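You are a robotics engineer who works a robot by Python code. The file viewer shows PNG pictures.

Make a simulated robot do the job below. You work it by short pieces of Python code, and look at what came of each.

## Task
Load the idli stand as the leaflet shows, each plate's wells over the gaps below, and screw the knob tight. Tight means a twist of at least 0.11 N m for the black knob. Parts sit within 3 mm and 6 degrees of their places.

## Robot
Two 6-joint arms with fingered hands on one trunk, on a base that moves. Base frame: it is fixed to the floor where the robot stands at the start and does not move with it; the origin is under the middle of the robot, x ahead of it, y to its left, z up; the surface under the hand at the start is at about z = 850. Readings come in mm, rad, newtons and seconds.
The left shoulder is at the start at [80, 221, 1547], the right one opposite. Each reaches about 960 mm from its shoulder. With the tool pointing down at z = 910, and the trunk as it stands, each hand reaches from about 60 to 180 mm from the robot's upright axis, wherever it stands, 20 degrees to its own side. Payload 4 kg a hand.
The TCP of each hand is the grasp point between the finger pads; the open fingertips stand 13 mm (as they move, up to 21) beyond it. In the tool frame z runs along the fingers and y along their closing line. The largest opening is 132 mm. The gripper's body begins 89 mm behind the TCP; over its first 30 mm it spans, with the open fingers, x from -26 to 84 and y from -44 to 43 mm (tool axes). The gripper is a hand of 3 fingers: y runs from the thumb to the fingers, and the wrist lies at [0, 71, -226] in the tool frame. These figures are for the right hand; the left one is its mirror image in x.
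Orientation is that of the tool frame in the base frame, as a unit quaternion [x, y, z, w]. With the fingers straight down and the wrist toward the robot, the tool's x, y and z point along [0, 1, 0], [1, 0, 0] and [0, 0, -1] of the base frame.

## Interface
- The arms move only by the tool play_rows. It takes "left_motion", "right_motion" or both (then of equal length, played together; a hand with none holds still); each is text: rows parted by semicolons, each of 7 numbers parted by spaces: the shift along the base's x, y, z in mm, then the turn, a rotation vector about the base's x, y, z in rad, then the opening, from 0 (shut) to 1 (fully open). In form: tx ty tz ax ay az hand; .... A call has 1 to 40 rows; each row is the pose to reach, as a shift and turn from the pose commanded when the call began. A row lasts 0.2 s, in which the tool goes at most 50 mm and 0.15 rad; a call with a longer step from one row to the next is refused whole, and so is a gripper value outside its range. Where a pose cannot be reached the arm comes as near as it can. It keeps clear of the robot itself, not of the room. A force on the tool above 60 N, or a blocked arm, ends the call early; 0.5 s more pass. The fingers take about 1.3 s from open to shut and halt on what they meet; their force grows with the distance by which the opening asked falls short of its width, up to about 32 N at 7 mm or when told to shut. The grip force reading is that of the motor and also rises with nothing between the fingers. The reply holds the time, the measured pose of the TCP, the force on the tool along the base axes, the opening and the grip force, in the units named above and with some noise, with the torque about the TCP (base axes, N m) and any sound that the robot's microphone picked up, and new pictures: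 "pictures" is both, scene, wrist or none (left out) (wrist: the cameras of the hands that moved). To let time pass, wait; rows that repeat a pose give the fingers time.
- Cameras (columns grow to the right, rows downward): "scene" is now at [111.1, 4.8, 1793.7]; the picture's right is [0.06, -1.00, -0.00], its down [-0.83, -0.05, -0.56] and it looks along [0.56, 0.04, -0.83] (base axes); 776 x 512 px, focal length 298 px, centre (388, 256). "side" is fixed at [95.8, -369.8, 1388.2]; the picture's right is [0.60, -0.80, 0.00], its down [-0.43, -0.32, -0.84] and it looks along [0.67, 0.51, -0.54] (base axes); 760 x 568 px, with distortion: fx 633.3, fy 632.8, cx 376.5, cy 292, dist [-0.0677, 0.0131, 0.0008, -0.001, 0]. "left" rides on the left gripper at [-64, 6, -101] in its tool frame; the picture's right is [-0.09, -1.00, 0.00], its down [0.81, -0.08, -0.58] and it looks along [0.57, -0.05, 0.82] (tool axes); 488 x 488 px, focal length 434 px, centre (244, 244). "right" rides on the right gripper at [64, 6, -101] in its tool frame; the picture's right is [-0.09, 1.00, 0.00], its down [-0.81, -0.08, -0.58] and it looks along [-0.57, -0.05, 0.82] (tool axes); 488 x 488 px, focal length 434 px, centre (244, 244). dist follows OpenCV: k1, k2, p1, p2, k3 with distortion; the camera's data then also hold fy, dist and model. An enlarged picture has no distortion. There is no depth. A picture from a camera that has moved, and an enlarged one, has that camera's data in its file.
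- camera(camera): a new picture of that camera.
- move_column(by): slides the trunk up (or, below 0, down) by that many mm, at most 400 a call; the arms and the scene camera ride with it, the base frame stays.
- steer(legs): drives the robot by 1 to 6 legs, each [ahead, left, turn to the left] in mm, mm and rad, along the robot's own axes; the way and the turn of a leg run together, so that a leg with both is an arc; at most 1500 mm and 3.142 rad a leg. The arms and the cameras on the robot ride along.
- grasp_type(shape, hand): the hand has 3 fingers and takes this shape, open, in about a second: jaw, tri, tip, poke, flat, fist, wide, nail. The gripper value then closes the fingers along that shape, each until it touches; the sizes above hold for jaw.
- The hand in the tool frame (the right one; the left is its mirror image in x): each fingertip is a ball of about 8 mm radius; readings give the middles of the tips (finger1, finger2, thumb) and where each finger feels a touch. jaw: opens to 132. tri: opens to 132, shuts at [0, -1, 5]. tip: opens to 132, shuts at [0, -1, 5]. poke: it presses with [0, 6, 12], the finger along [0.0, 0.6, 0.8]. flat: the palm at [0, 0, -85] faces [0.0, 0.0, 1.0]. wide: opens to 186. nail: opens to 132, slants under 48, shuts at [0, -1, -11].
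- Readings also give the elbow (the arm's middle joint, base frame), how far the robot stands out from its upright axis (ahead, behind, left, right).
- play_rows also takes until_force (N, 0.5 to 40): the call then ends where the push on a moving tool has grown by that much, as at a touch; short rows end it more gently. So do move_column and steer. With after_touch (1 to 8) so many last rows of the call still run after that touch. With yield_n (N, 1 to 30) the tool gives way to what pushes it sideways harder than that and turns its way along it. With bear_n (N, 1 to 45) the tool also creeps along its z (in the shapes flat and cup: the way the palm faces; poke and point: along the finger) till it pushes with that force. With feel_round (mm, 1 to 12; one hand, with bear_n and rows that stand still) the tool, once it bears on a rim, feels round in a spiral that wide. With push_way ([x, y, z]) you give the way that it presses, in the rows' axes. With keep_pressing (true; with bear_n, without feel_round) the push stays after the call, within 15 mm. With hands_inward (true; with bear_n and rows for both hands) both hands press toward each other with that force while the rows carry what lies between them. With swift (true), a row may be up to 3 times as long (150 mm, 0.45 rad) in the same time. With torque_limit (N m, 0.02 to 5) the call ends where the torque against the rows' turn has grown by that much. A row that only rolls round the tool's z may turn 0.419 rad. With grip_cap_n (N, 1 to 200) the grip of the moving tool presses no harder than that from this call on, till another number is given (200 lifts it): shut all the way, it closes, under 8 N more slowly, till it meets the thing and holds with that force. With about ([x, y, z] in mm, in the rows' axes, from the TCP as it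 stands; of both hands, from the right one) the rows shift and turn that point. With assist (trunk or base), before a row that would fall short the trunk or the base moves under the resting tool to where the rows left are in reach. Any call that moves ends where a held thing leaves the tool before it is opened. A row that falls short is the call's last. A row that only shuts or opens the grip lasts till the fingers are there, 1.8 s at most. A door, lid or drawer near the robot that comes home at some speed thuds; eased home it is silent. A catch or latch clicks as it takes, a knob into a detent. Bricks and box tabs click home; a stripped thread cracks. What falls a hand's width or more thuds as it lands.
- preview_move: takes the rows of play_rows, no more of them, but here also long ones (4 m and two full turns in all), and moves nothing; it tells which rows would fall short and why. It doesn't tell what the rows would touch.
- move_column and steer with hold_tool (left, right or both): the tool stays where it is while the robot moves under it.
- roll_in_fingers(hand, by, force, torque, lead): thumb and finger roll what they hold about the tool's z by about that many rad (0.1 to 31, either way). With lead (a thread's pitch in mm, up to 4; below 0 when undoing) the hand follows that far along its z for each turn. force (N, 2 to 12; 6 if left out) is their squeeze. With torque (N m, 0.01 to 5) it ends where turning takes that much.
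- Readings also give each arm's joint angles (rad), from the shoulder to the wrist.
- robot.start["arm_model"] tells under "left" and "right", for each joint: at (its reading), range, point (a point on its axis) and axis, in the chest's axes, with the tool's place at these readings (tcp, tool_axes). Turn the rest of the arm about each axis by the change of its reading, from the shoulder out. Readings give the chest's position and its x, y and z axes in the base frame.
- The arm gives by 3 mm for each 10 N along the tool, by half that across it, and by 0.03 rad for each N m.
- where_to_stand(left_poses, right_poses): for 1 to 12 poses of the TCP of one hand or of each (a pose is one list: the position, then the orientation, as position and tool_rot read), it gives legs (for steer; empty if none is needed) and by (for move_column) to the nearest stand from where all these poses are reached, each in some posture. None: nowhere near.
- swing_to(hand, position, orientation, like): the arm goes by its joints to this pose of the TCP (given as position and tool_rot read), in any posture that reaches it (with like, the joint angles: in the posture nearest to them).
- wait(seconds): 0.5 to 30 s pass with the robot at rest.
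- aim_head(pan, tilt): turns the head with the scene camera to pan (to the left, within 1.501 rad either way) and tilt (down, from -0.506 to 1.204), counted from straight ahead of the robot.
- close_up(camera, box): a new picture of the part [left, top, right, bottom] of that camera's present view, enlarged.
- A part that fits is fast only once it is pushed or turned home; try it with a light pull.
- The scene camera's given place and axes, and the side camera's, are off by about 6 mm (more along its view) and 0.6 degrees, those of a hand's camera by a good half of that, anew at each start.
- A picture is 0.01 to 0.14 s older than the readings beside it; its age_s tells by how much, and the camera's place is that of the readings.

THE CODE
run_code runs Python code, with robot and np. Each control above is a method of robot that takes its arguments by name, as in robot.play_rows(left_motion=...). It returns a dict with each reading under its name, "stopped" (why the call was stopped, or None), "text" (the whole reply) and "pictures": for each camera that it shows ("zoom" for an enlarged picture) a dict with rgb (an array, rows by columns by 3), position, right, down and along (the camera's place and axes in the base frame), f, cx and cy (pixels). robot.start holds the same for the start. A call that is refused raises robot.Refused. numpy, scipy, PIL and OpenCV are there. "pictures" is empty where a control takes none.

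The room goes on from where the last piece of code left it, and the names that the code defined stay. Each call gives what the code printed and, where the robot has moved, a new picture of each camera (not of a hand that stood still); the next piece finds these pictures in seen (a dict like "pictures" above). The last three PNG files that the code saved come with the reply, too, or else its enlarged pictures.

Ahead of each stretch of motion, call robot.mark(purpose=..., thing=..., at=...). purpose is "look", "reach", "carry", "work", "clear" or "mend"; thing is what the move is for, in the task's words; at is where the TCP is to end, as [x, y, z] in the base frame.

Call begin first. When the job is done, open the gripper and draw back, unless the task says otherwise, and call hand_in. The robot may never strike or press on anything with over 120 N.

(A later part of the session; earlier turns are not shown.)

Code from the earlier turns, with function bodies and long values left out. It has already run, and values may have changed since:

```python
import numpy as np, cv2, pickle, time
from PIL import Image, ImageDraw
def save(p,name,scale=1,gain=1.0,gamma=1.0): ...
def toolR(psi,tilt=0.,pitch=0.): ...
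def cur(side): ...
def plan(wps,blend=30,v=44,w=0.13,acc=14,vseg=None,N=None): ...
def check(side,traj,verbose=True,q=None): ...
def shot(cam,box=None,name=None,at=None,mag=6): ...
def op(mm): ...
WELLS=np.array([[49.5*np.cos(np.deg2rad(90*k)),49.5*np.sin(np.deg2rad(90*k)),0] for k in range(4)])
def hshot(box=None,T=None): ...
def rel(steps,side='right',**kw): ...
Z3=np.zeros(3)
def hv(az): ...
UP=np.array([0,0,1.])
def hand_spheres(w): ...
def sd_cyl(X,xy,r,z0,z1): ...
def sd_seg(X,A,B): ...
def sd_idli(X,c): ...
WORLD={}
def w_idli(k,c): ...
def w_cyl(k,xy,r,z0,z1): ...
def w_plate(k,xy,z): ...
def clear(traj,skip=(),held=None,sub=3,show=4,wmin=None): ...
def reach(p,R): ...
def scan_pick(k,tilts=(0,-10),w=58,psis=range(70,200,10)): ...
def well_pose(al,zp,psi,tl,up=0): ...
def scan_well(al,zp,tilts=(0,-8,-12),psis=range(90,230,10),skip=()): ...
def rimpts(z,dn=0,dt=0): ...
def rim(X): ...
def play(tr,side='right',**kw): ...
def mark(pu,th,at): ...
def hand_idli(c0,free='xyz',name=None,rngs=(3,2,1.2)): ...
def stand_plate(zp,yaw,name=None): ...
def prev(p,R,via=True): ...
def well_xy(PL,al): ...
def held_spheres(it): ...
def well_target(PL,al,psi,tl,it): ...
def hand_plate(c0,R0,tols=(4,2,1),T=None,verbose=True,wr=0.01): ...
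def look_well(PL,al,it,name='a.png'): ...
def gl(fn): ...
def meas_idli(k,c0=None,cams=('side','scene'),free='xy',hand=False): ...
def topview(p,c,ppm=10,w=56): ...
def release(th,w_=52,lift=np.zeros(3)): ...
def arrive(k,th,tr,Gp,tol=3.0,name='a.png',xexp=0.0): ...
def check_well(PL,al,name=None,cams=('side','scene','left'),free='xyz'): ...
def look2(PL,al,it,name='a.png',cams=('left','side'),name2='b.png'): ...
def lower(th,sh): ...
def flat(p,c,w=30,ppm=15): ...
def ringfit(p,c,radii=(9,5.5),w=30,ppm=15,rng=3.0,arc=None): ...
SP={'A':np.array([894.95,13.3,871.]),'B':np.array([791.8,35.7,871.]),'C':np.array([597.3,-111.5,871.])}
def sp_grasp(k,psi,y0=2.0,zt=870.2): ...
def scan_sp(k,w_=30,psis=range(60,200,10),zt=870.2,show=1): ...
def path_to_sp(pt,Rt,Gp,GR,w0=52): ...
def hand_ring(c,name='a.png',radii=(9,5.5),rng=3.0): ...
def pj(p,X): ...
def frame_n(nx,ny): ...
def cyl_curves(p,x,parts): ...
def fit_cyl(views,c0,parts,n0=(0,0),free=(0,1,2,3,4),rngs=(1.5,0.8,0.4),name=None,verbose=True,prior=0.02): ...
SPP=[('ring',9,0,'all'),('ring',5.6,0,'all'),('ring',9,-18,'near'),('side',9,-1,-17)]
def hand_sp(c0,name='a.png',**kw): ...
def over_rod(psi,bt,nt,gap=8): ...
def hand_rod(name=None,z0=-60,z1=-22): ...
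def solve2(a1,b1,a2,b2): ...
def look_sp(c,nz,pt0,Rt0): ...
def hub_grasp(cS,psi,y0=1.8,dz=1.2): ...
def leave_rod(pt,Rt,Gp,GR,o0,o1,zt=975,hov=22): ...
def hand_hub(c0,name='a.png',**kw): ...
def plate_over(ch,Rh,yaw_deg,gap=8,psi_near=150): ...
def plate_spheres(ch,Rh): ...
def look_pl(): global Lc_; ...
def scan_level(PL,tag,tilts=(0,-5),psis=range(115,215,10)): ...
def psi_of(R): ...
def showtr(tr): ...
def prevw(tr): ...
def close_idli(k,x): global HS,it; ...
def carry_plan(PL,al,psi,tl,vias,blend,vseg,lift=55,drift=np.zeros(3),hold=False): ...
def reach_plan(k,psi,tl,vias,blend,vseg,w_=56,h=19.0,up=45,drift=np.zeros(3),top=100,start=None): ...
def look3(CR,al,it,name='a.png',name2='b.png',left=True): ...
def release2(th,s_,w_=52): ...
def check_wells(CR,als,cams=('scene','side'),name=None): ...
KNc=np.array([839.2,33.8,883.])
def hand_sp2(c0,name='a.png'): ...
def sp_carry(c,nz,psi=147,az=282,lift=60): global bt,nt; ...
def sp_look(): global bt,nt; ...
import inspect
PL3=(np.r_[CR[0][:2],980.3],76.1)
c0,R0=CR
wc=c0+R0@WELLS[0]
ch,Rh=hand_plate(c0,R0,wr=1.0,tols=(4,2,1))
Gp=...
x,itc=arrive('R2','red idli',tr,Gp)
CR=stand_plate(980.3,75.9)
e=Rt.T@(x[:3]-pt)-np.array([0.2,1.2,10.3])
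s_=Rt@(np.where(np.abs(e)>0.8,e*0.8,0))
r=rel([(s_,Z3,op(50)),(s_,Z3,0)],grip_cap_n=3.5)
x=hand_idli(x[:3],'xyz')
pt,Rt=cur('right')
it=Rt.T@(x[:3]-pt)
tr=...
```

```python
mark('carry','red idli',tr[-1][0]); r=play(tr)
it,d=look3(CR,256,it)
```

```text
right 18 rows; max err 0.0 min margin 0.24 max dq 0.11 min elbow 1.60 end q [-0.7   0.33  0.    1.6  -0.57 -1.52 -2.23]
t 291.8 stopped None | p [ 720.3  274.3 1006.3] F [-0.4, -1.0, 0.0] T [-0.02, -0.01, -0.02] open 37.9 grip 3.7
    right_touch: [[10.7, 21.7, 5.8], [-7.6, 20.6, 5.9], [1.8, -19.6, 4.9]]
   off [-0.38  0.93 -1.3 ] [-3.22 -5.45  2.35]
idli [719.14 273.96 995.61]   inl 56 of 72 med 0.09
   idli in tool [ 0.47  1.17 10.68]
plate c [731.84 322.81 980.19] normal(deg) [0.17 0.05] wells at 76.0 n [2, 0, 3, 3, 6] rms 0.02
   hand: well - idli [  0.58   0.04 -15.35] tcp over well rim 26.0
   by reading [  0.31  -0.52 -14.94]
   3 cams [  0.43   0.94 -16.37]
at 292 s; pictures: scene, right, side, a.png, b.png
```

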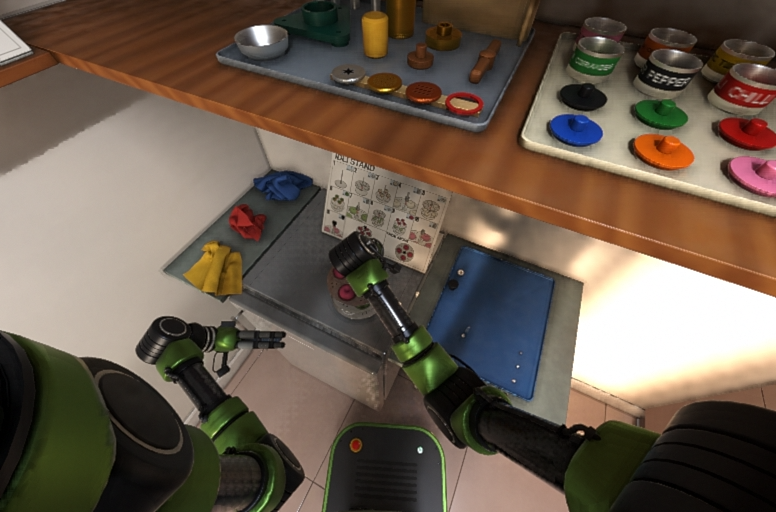

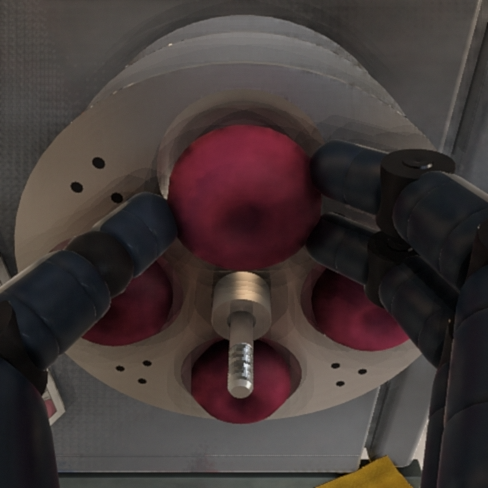

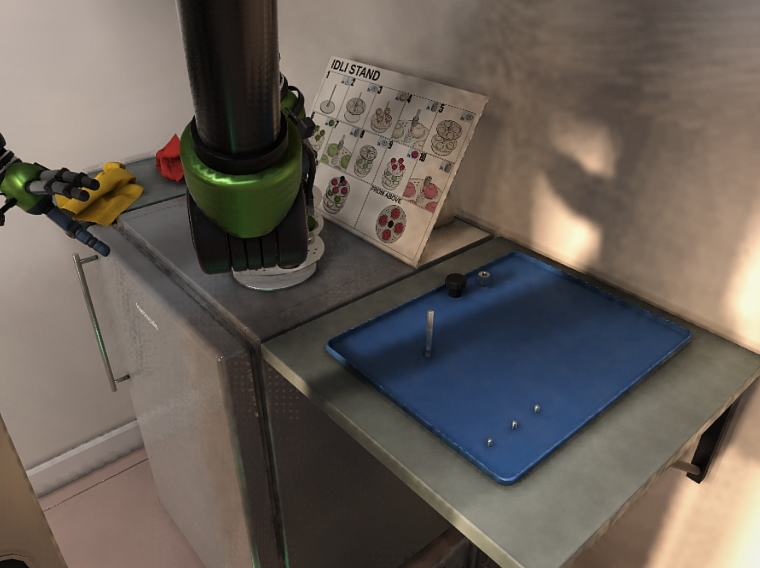

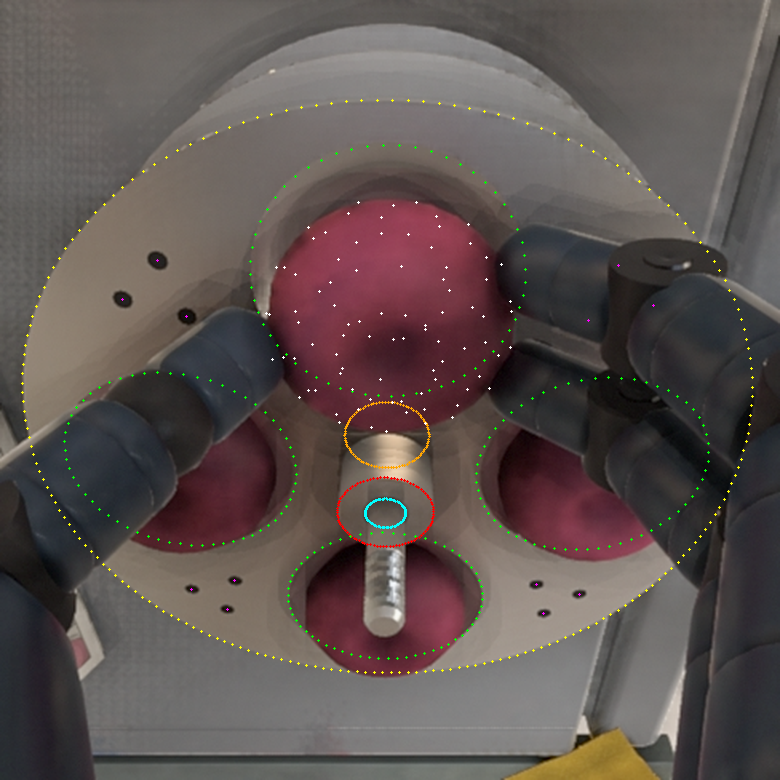

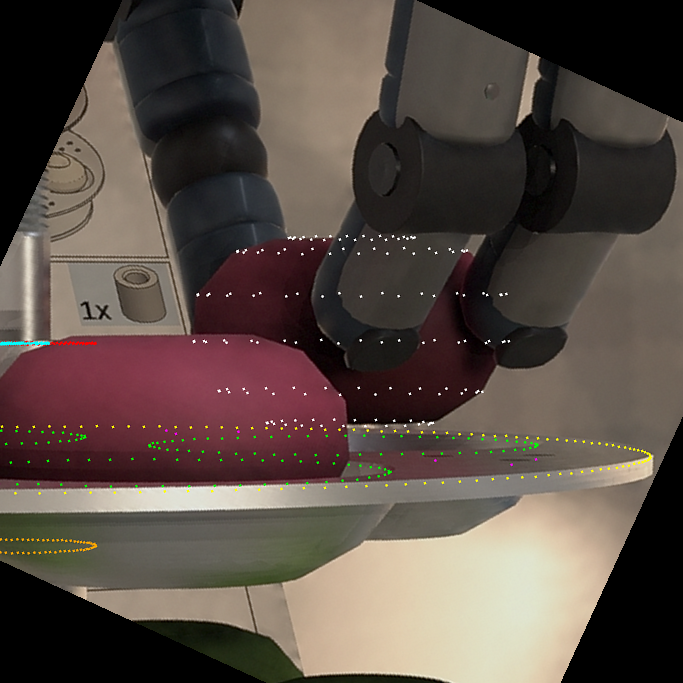

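```python
r=lower('red idli',[0.4,0.0,-9.4])
it,d=look3(CR,256,it,left=False)
```

```text
t 292.8 stopped None | p [722.5 274.5 998. ] F [-0.2, -0.5, -0.2] T [-0.01, -0.01, -0.01] open 37.9 grip 3.5
    right_touch: [[11.5, 21.2, 5.4], [-7.7, 19.3, 5.8], [0.0, -20.1, 5.0]]
idli [721.35 274.13 987.3 ]   inl 55 of 72 med 0.09
   idli in tool [ 0.47  1.16 10.7 ]
plate c [732.82 322.64 980.91] normal(deg) [0.12 0.22] wells at 76.0 n [2, 0, 3, 3, 4] rms 0.01
   hand: well - idli [-0.72 -0.29 -6.17] tcp over well rim 16.9
   by reading [-1.9  -0.69 -6.63]
at 293 s; pictures: scene, right, side, a.png
```

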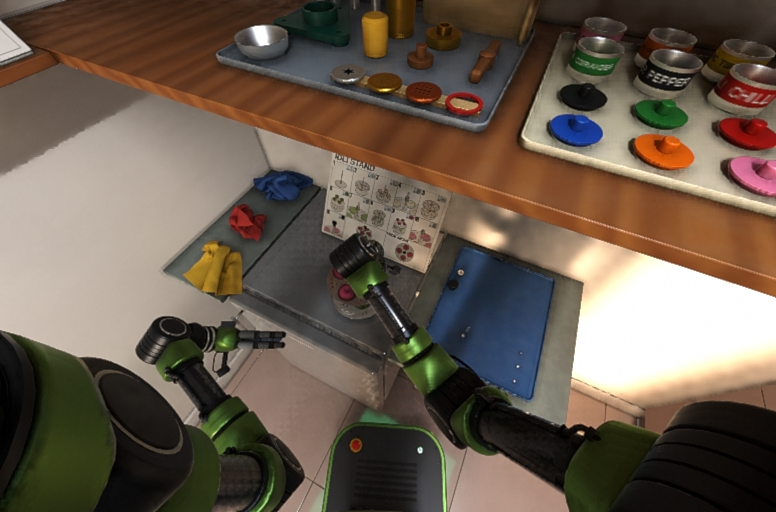

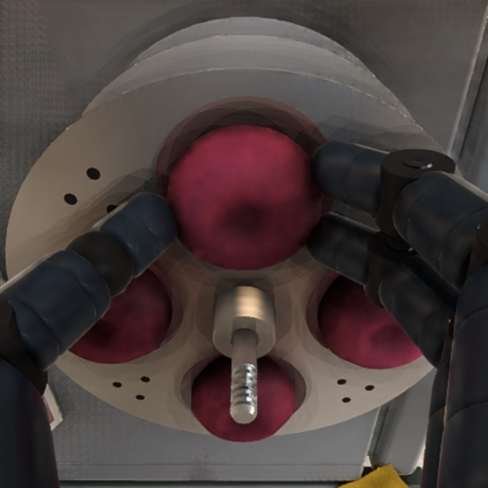

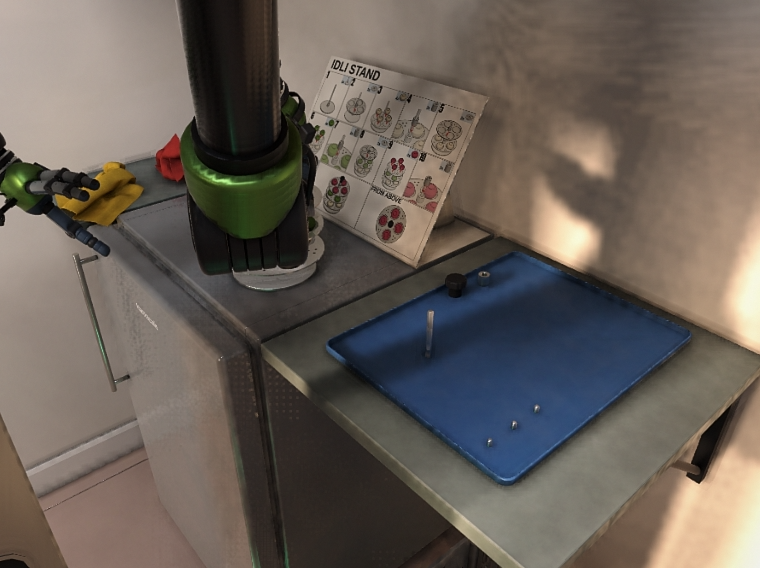

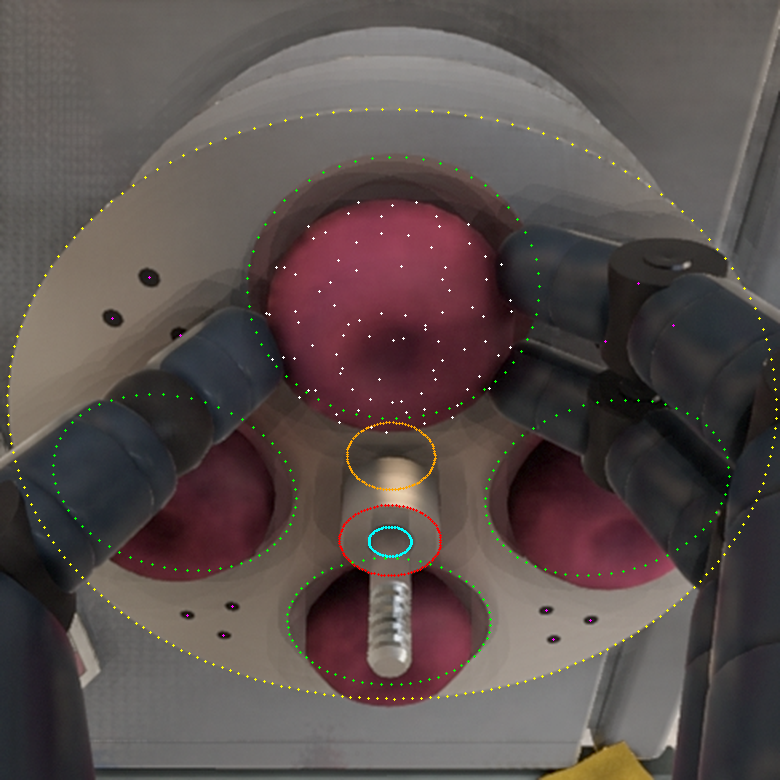

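```python
r=release('red idli',52)
w_idli('I3d',well_xy(PL3,256)+UP*2.6)
c0,R0=CR; wc=c0+R0@WELLS[2]
x=hand_idli(wc+UP*2.6,'xyz'); ch,Rh=hand_plate(c0,R0,wr=1.0,tols=(4,2,1)); print(ch+Rh@WELLS[2]-x[:3])
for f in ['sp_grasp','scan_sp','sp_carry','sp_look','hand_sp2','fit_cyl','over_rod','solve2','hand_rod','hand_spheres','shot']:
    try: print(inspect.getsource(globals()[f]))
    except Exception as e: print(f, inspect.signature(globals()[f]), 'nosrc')
print(SP,KNc,SPP)
v1=shot('side',at=(np.array(SP['A'][:3])+KNc[:3])/2-UP*10,mag=6); v2=shot('scene',at=(np.array(SP['A'][:3])+KNc[:3])/2-UP*10,mag=8)
save(v1['rgb'],'a.png') if False else None
```

```text
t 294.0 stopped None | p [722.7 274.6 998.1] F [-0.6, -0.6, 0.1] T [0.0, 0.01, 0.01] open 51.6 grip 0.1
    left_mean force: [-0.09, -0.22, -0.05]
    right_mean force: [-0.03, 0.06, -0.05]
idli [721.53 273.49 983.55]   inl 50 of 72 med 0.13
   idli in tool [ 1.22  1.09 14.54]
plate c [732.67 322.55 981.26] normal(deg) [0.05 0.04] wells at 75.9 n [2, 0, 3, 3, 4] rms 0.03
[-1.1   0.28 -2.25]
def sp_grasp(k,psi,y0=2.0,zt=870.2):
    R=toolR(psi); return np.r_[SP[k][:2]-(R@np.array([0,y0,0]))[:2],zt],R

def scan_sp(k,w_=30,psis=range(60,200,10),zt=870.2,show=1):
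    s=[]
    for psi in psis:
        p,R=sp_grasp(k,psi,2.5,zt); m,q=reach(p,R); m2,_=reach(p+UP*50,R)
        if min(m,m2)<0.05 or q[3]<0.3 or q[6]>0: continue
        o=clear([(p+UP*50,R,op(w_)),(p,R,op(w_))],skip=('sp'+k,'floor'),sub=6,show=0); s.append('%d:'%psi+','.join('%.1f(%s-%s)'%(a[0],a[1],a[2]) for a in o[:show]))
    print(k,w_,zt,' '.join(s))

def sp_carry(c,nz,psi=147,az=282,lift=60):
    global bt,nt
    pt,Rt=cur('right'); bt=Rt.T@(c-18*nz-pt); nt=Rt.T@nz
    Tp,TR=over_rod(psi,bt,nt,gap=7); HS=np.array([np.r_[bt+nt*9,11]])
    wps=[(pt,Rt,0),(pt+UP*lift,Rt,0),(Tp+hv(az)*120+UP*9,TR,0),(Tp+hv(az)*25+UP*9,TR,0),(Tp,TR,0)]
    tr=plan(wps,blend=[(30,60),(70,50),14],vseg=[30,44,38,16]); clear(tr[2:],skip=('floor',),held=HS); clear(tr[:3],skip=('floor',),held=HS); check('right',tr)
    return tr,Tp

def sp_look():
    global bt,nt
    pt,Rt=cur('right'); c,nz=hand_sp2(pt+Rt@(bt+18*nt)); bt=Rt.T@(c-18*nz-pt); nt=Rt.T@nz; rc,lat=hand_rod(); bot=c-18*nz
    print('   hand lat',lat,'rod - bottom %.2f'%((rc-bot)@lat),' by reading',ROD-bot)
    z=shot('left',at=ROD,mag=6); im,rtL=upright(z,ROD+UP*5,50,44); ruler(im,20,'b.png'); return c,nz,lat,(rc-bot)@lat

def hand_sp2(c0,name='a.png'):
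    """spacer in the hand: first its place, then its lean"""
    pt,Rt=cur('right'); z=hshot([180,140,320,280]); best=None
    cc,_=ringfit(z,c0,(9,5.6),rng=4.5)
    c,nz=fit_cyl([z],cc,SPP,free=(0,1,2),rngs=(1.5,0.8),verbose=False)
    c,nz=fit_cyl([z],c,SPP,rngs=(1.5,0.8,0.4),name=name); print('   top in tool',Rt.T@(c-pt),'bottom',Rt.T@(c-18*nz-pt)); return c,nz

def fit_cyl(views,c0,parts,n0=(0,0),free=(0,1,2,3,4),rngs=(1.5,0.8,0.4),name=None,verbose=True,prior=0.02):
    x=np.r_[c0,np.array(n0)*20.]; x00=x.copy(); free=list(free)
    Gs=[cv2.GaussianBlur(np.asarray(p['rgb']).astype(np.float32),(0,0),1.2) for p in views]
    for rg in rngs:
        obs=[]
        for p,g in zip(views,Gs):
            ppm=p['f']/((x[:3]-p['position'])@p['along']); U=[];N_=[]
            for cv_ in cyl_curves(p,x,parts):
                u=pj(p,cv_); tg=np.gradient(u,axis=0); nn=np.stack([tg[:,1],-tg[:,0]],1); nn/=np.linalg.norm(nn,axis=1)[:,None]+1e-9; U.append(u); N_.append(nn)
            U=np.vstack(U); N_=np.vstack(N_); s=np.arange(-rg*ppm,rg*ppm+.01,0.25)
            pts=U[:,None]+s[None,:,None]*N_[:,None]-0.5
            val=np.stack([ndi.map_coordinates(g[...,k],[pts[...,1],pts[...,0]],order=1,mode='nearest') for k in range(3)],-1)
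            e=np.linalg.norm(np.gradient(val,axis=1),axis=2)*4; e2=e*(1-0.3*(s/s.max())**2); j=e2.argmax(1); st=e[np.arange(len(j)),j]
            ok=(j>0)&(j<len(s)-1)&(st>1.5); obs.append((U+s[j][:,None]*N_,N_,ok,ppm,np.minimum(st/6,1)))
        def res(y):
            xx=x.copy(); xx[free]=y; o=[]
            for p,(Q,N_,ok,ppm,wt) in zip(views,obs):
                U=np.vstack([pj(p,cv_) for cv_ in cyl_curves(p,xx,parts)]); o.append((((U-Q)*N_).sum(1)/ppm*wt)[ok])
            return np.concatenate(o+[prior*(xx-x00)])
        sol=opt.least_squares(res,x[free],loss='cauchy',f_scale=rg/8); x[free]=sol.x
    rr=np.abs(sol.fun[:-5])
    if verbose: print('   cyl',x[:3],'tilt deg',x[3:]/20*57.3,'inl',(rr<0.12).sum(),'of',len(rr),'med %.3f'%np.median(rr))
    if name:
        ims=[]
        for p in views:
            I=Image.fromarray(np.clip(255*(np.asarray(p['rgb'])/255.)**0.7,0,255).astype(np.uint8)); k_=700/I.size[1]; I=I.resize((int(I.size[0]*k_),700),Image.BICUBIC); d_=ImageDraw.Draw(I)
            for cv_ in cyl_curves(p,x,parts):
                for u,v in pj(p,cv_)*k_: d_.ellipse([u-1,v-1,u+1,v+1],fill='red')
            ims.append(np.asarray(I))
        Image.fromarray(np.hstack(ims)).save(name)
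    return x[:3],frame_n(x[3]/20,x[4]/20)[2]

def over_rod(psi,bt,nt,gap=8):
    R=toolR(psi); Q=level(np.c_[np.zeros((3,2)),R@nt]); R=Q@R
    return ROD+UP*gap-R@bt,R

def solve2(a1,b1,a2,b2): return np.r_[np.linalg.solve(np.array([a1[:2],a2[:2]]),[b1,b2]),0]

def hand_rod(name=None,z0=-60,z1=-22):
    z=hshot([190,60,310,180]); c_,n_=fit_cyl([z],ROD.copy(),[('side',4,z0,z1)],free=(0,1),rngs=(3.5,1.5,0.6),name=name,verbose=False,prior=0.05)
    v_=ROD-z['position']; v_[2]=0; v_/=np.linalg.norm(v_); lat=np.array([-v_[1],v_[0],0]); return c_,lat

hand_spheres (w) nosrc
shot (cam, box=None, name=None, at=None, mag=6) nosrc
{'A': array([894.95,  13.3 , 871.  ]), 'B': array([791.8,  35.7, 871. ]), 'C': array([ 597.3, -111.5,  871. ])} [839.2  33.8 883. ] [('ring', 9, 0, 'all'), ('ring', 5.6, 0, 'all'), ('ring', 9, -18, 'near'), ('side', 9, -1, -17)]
at 294 s; pictures: scene, right, side, 1326_zoom.png, 1328_zoom.png, 1330_zoom.png
```

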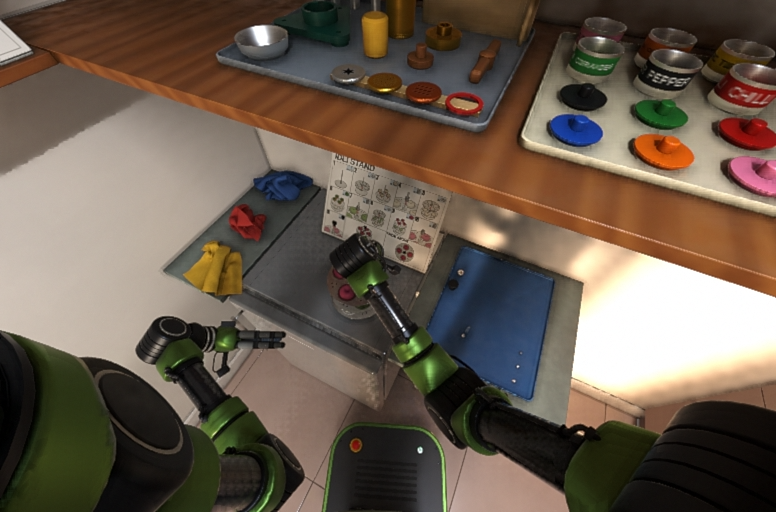

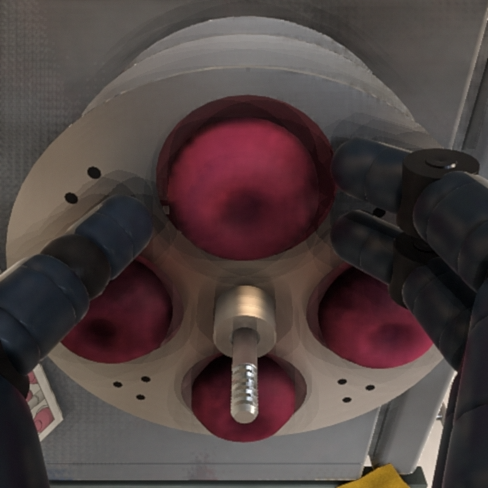

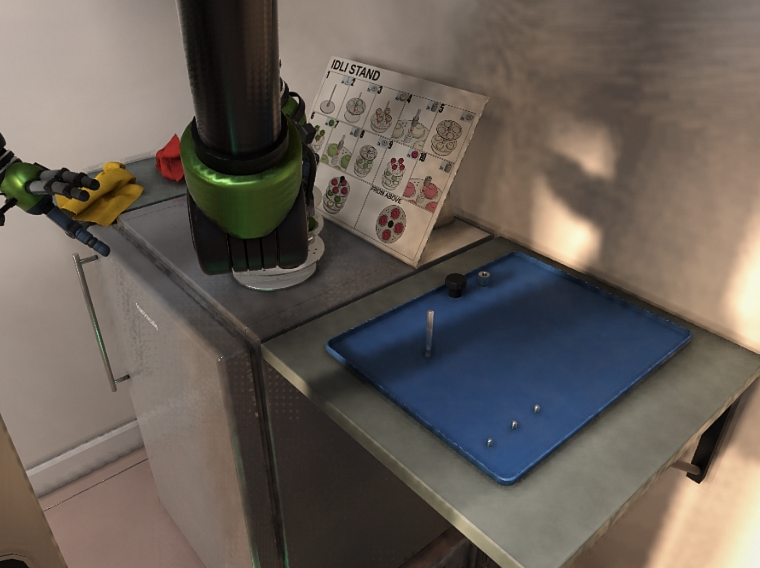

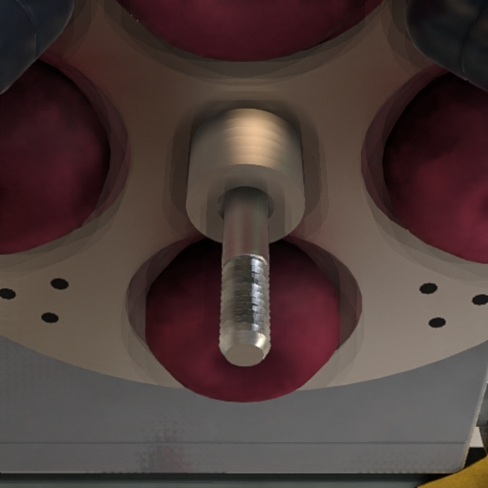

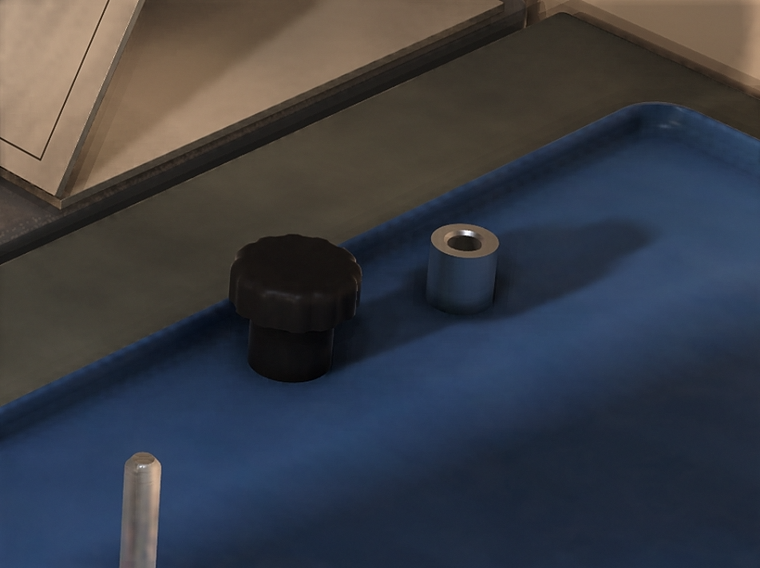

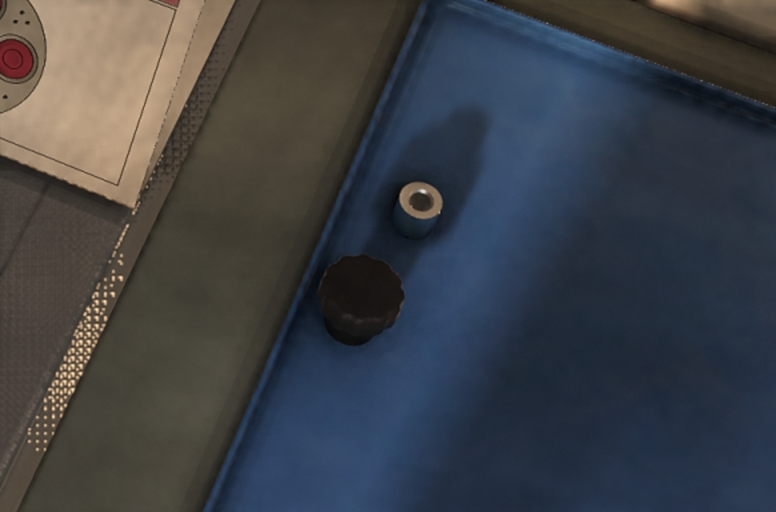

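```python
cA,nA=fit_cyl([v1,v2],np.array(SP['A']),SPP,free=(0,1,2),name='a.png')
KNP=[('ring',16.6,0,'all'),('ring',11,-30,'near'),('side',11,-29,-20)]
cK,nK=fit_cyl([v1,v2],np.array(KNc),KNP,free=(0,1,2),rngs=(2.5,1.5,0.8),name='b.png')
for w in (22,24):
    scan_sp('A',w,range(70,185,5),871,show=2)
S_,N_=hand_spheres(22)
for s,nm in zip(S_,N_):
    if s[2]>-45: print(nm,s)
```

```text
cyl [894.76  13.22 871.13] tilt deg [0. 0.] inl 249 of 279 med 0.029
   cyl [840.79  33.86 881.06] tilt deg [0. 0.] inl 53 of 159 med 0.200
A 22 871 70:1.4(rim-f1tip),17.4(leaflet-wrist) 75:2.0(rim-f1tip),21.7(leaflet-wrist) 80:1.9(rim-f2tip),21.7(knob-f1tip) 85:1.3(rim-f2tip),20.2(knob-f1tip) 90:0.9(rim-f2tip),18.2(knob-f1tip) 95:0.6(rim-f2tip),15.6(knob-f1) 100:0.4(rim-f2tip),12.7(knob-f1) 105:0.3(rim-f2tip),10.0(knob-f1) 110:0.2(rim-f2tip),7.4(knob-f1) 115:0.2(rim-f2tip),5.0(knob-f1) 120:0.3(rim-f2tip),2.6(knob-f1) 125:0.5(rim-f2tip),0.7(knob-f1) 130:-0.7(knob-f1),0.9(rim-f2tip) 135:-1.6(knob-f1),1.5(rim-f2tip) 140:-1.9(knob-f1),2.2(rim-f2tip) 145:-1.8(knob-f1),3.0(rim-f2tip) 150:-1.0(knob-f1),3.9(rim-f2tip) 155:0.2(knob-f1),5.0(rim-f2tip) 160:1.8(knob-f2),6.2(rim-f2tip) 165:0.1(knob-f2),7.5(rim-f2tip) 170:-1.1(knob-f2),8.9(rim-f2tip) 175:-1.8(knob-f2),9.5(knobneck-f2) 180:-1.9(knob-f2),9.2(knobneck-f2)
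A 24 871 70:0.8(rim-f1tip),17.4(leaflet-wrist) 75:1.4(rim-f1tip),21.7(leaflet-wrist) 80:1.3(rim-f2tip),21.8(knob-f1tip) 85:0.8(rim-f2tip),20.2(knob-f1tip) 90:0.4(rim-f2tip),18.3(knob-f1tip) 95:0.2(rim-f2tip),15.7(knob-f1) 100:-0.2(rim-f2tip),12.8(knob-f1) 105:-0.5(rim-f2tip),9.9(knob-f1) 110:-0.6(rim-f2tip),7.2(knob-f1) 115:-0.6(rim-f2tip),4.7(knob-f1) 120:-0.4(rim-f2tip),2.4(knob-f1) 125:-0.1(rim-f2tip),0.4(knob-f1) 130:-1.0(knob-f1),0.4(rim-f2tip) 135:-2.0(knob-f1),1.0(rim-f2tip) 140:-2.3(knob-f1),1.7(rim-f2tip) 145:-2.2(knob-f1),2.6(rim-f2tip) 150:-1.5(knob-f1),3.7(rim-f2tip) 155:-0.3(knob-f1),4.8(rim-f2tip) 160:1.3(knob-f2),6.1(rim-f2tip) 165:-0.5(knob-f2),7.5(rim-f2tip) 170:-1.6(knob-f2),9.0(rim-f2tip) 175:-2.2(knob-f2),8.9(knobneck-f2) 180:-2.3(knob-f2),8.6(knobneck-f2)
f1tip [12. 19.  5.  8.]
f1tip [12.   22.81  1.05  8.25]
f1tip [12.   26.62 -2.9   8.5 ]
f1tip [12.   30.43 -6.85  8.75]
f1tip [ 12.    34.24 -10.79   9.  ]
f1 [ 12.    34.24 -10.79   9.5 ]
f1 [ 12.    37.31 -17.54   9.7 ]
f1 [ 12.    40.38 -24.29   9.9 ]
f1 [ 12.    43.45 -31.04  10.1 ]
f1 [ 12.    46.52 -37.78  10.3 ]
f1 [ 12.    49.59 -44.53  10.5 ]
f1 [ 12.    49.59 -44.53  10.5 ]
f1nail [ 9.  22.  12.   2.5]
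f1nail [15.  22.  12.   2.5]
f2tip [-12.  19.   5.   8.]
f2tip [-12.    22.81   1.05   8.25]
f2tip [-12.    26.62  -2.9    8.5 ]
f2tip [-12.    30.43  -6.85   8.75]
f2tip [-12.    34.24 -10.79   9.  ]
f2 [-12.    34.24 -10.79   9.5 ]
f2 [-12.    37.31 -17.54   9.7 ]
f2 [-12.    40.38 -24.29   9.9 ]
f2 [-12.    43.45 -31.04  10.1 ]
f2 [-12.    46.52 -37.78  10.3 ]
f2 [-12.    49.59 -44.53  10.5 ]
f2 [-12.    49.59 -44.53  10.5 ]
f2nail [-15.   22.   12.    2.5]
f2nail [-9.  22.  12.   2.5]
thtip [  0. -20.   4.   9.]
thtip [  0.   -22.58  -0.32   9.  ]
thtip [  0.   -25.17  -4.63   9.  ]
thtip [  0.   -27.75  -8.95   9.  ]
thtip [  0.   -30.34 -13.26   9.  ]
th [  0.   -30.34 -13.26  10.  ]
th [  0.   -33.59 -19.32  10.3 ]
th [  0.   -36.84 -25.37  10.6 ]
th [  0.   -40.09 -31.42  10.9 ]
th [  0.   -43.34 -37.48  11.2 ]
th [  0.   -46.59 -43.53  11.5 ]
th [  0.   -46.59 -43.53  11.5 ]
thnail [ -3.  -23.   12.8   2.7]
thnail [  3.  -23.   12.8   2.7]
at 294 s; pictures: a.png, b.png
```

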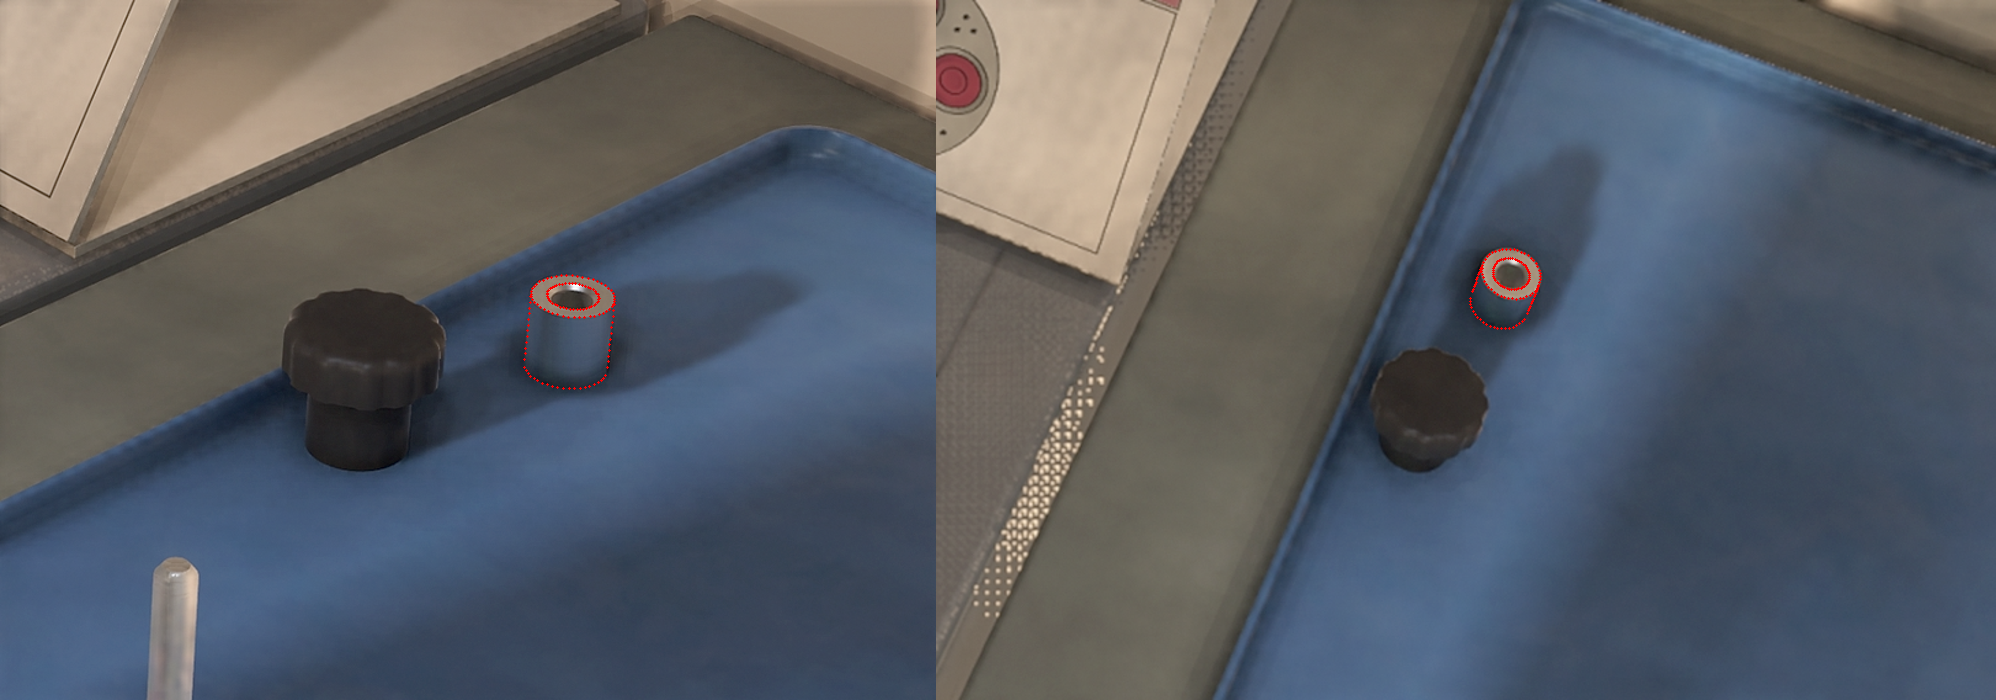

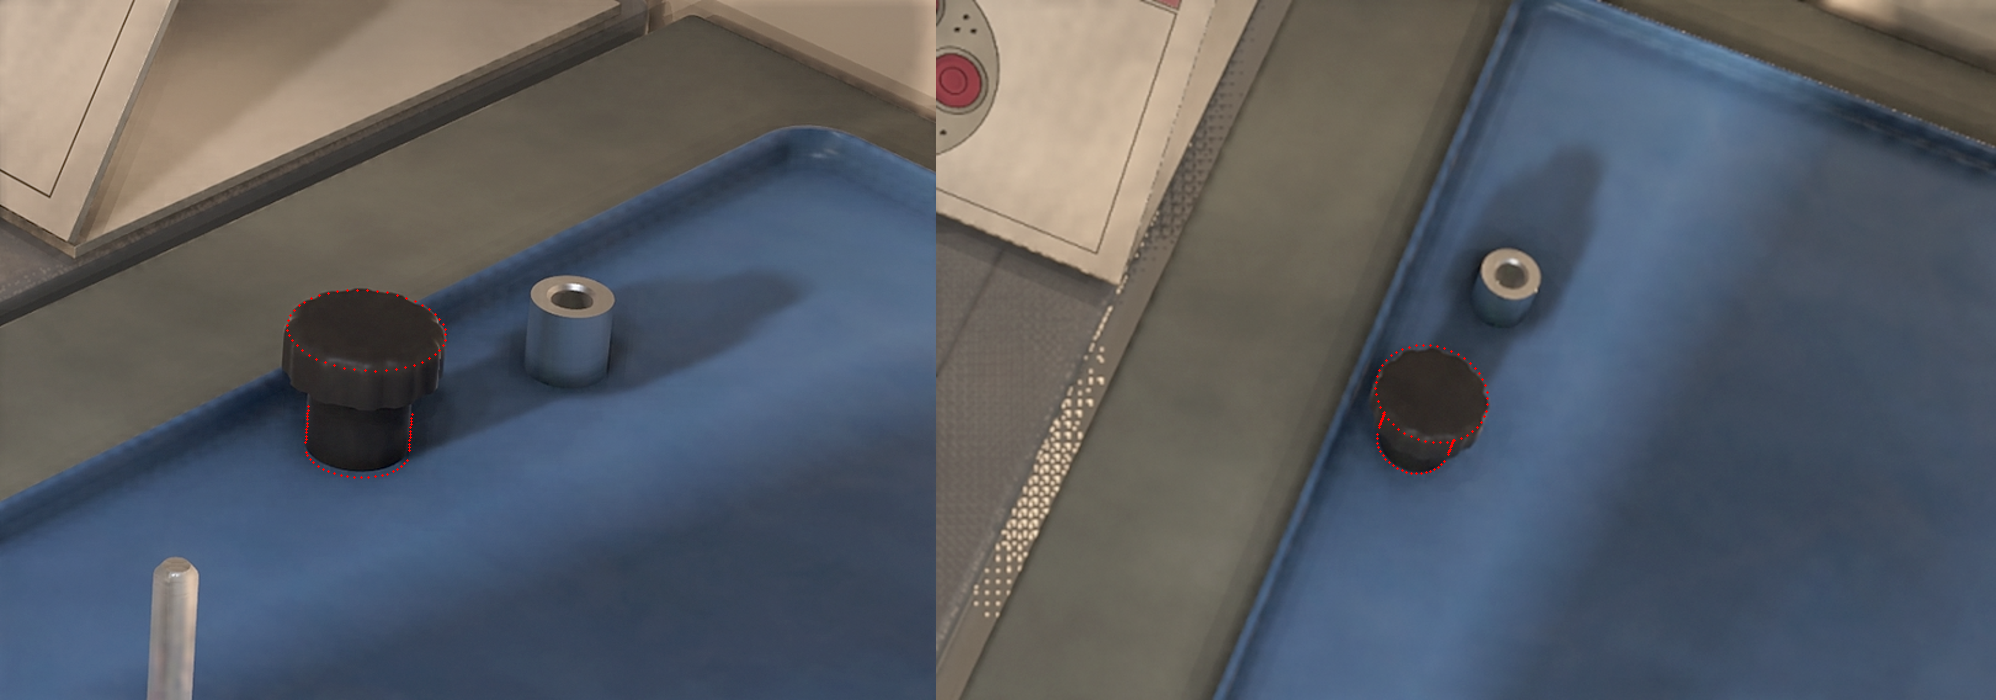

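```python
SP['A']=np.array([894.85,13.25,871.])
for ps in (74,78,82,86):
    p,R=sp_grasp('A',ps,3.0,871); print(ps,[ (round(reach(p+UP*dz,R)[0],2)) for dz in (0,22,60,100)], reach(p,R)[1])
Gp,GR=sp_grasp('A',79,3.0,871)
pt,Rt=cur('right')
wps=[(pt,Rt,op(52)),(pt+UP*34+np.array([0,-3,0]),Rt,op(52)),(np.array([760,160,1025.]),toolR(140),op(42)),(np.array([868,22,965.]),toolR(88),op(24)),(Gp+UP*45,GR,op(22)),(Gp+UP*22,GR,op(22))]
tr=plan(wps,blend=[(16,24),(50,60),(60,25),12],vseg=[24,36,40,26,14],w=0.14)
clear(tr,skip=('floor','P3','P2'),show=6); check('right',tr); prevw(tr); showtr(tr)
```

```text
74 [np.float64(0.36), np.float64(0.26), np.float64(0.13), np.float64(0.03)] [-0.12  0.76  0.    0.48 -0.58 -1.65 -0.93]
78 [np.float64(0.37), np.float64(0.28), np.float64(0.16), np.float64(0.06)] [-0.12  0.73  0.    0.54 -0.6  -1.64 -1.  ]
82 [np.float64(0.39), np.float64(0.3), np.float64(0.19), np.float64(0.09)] [-0.12  0.7   0.    0.6  -0.63 -1.62 -1.07]
86 [np.float64(0.41), np.float64(0.33), np.float64(0.22), np.float64(0.12)] [-0.13  0.67  0.    0.65 -0.65 -1.6  -1.13]
   clear: I3d-f1tip 8.8 @0.0; spA-f2tip 12.2 @19.0; I3a-f2nail 17.4 @0.0; rim-f2nail 17.8 @19.0; I3b-thnail 19.0 @0.0; knob-f1tip 22.2 @19.0
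right 20 rows; max err 0.0 min margin 0.12 max dq 0.16 min elbow 0.64 end q [-0.12  0.71  0.    0.64 -0.61 -1.69 -1.06]
every row is in reach
[ 722.7   273.85 1006.6 ] 172 52
[ 723.25  270.71 1023.48] 172 52
[ 727.22  258.14 1030.41] 168 51
[ 733.9   238.09 1029.97] 162 49
[ 741.29  215.97 1028.56] 156 47
[ 748.99  194.12 1026.84] 150 45
[ 758.09  173.52 1023.7 ] 143 43
[ 768.52  154.09 1019.2 ] 137 41
[ 781.32  133.92 1012.91] 130 39
[ 795.49  114.66 1005.28] 123 36
[810.19  95.87 997.12] 116 34
[824.89  77.09 988.95] 109 31
[839.62  58.35 980.62] 102 29
[853.9   41.1  971.12] 95 27
[864.68  29.22 962.16] 90 25
[875.63  19.24 949.77] 85 24
[887.02  13.53 929.53] 81 23
[893.05  10.85 914.92] 79 22
[894.28  10.31 901.45] 79 22
[894.28  10.31 893.  ] 79 22
at 294 s; pictures: scene, side
```

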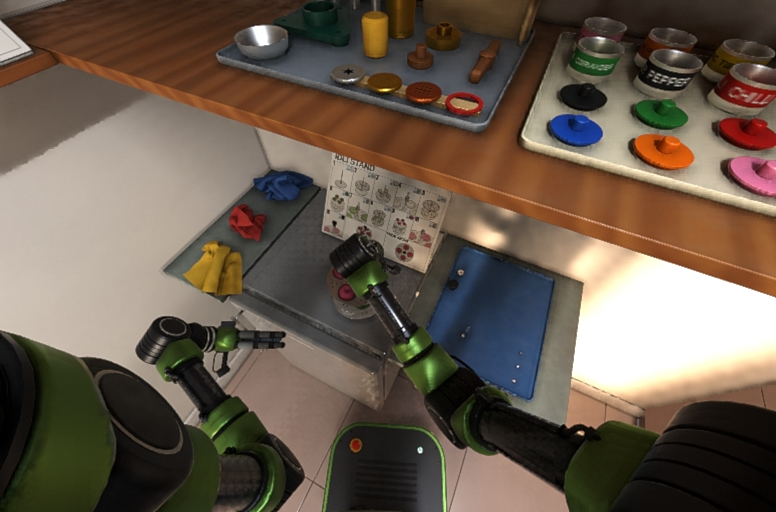

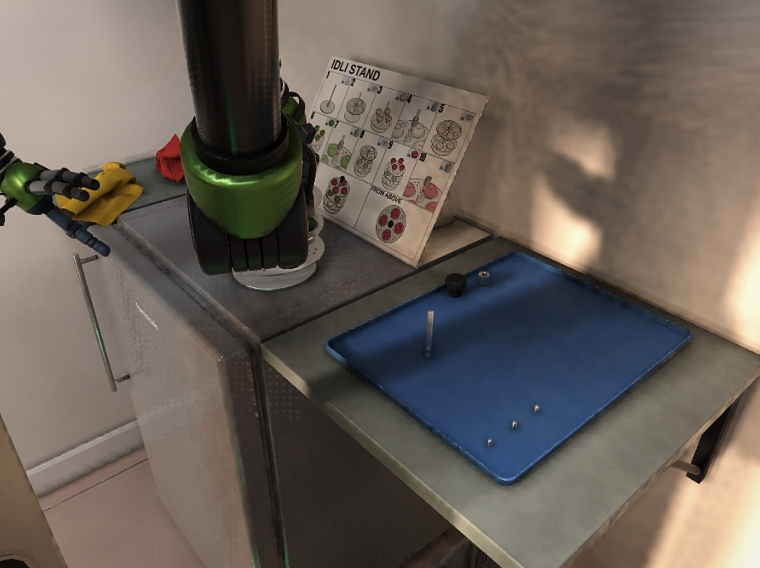

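```python
mark('reach','spacer',Gp); r=play(tr)
pt,Rt=cur('right'); z=hshot([140,60,360,280])
c,nz=fit_cyl([z],SP['A'].copy(),SPP,free=(0,1,2),rngs=(3.5,1.5,0.8,0.4),name='a.png'); print('top in tool',Rt.T@(c-pt))
z0=shot('right'); im=np.clip(255*(np.asarray(z0['rgb'])/255.)**0.6,0,255).astype(np.uint8); Image.fromarray(im).resize((976,976),Image.BICUBIC).save('b.png')
CR=stand_plate(980.3,75.9); print(CR[0]); check_wells(CR,[166,346,76,256])
```

```text
right 20 rows; max err 0.0 min margin 0.12 max dq 0.16 min elbow 0.64 end q [-0.12  0.71  0.    0.64 -0.61 -1.69 -1.06]
t 298.5 stopped None | p [893.7  10.  892.7] F [1.3, 0.0, 0.6] T [-0.01, 0.02, 0.03] open 23.6 grip 0.0
   off [-0.58 -0.31 -0.3 ] [ 0.19  1.99 -2.37]
   cyl [894.91  13.85 872.  ] tilt deg [0. 0.] inl 113 of 135 med 0.029
top in tool [-0.48  4.02 20.7 ]
plate c [731.53 322.18 980.33] normal(deg) [0.03 0.02] wells at 76.0 n [12, 11] rms 0.06
[731.53 322.18 980.33]
  well 166: off [ 0.07 -0.49  0.15] tilt [-0.28  0.15]
  well 346: off [-0.99 -1.11  0.31] tilt [1.49 1.19]
  well 76: off [ 0.03 -0.53  0.14] tilt [0.48 0.11]
  well 256: off [ 0.85 -0.42  0.11] tilt [-0.57 -0.29]
at 299 s; pictures: scene, right, side, a.png, b.png
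```

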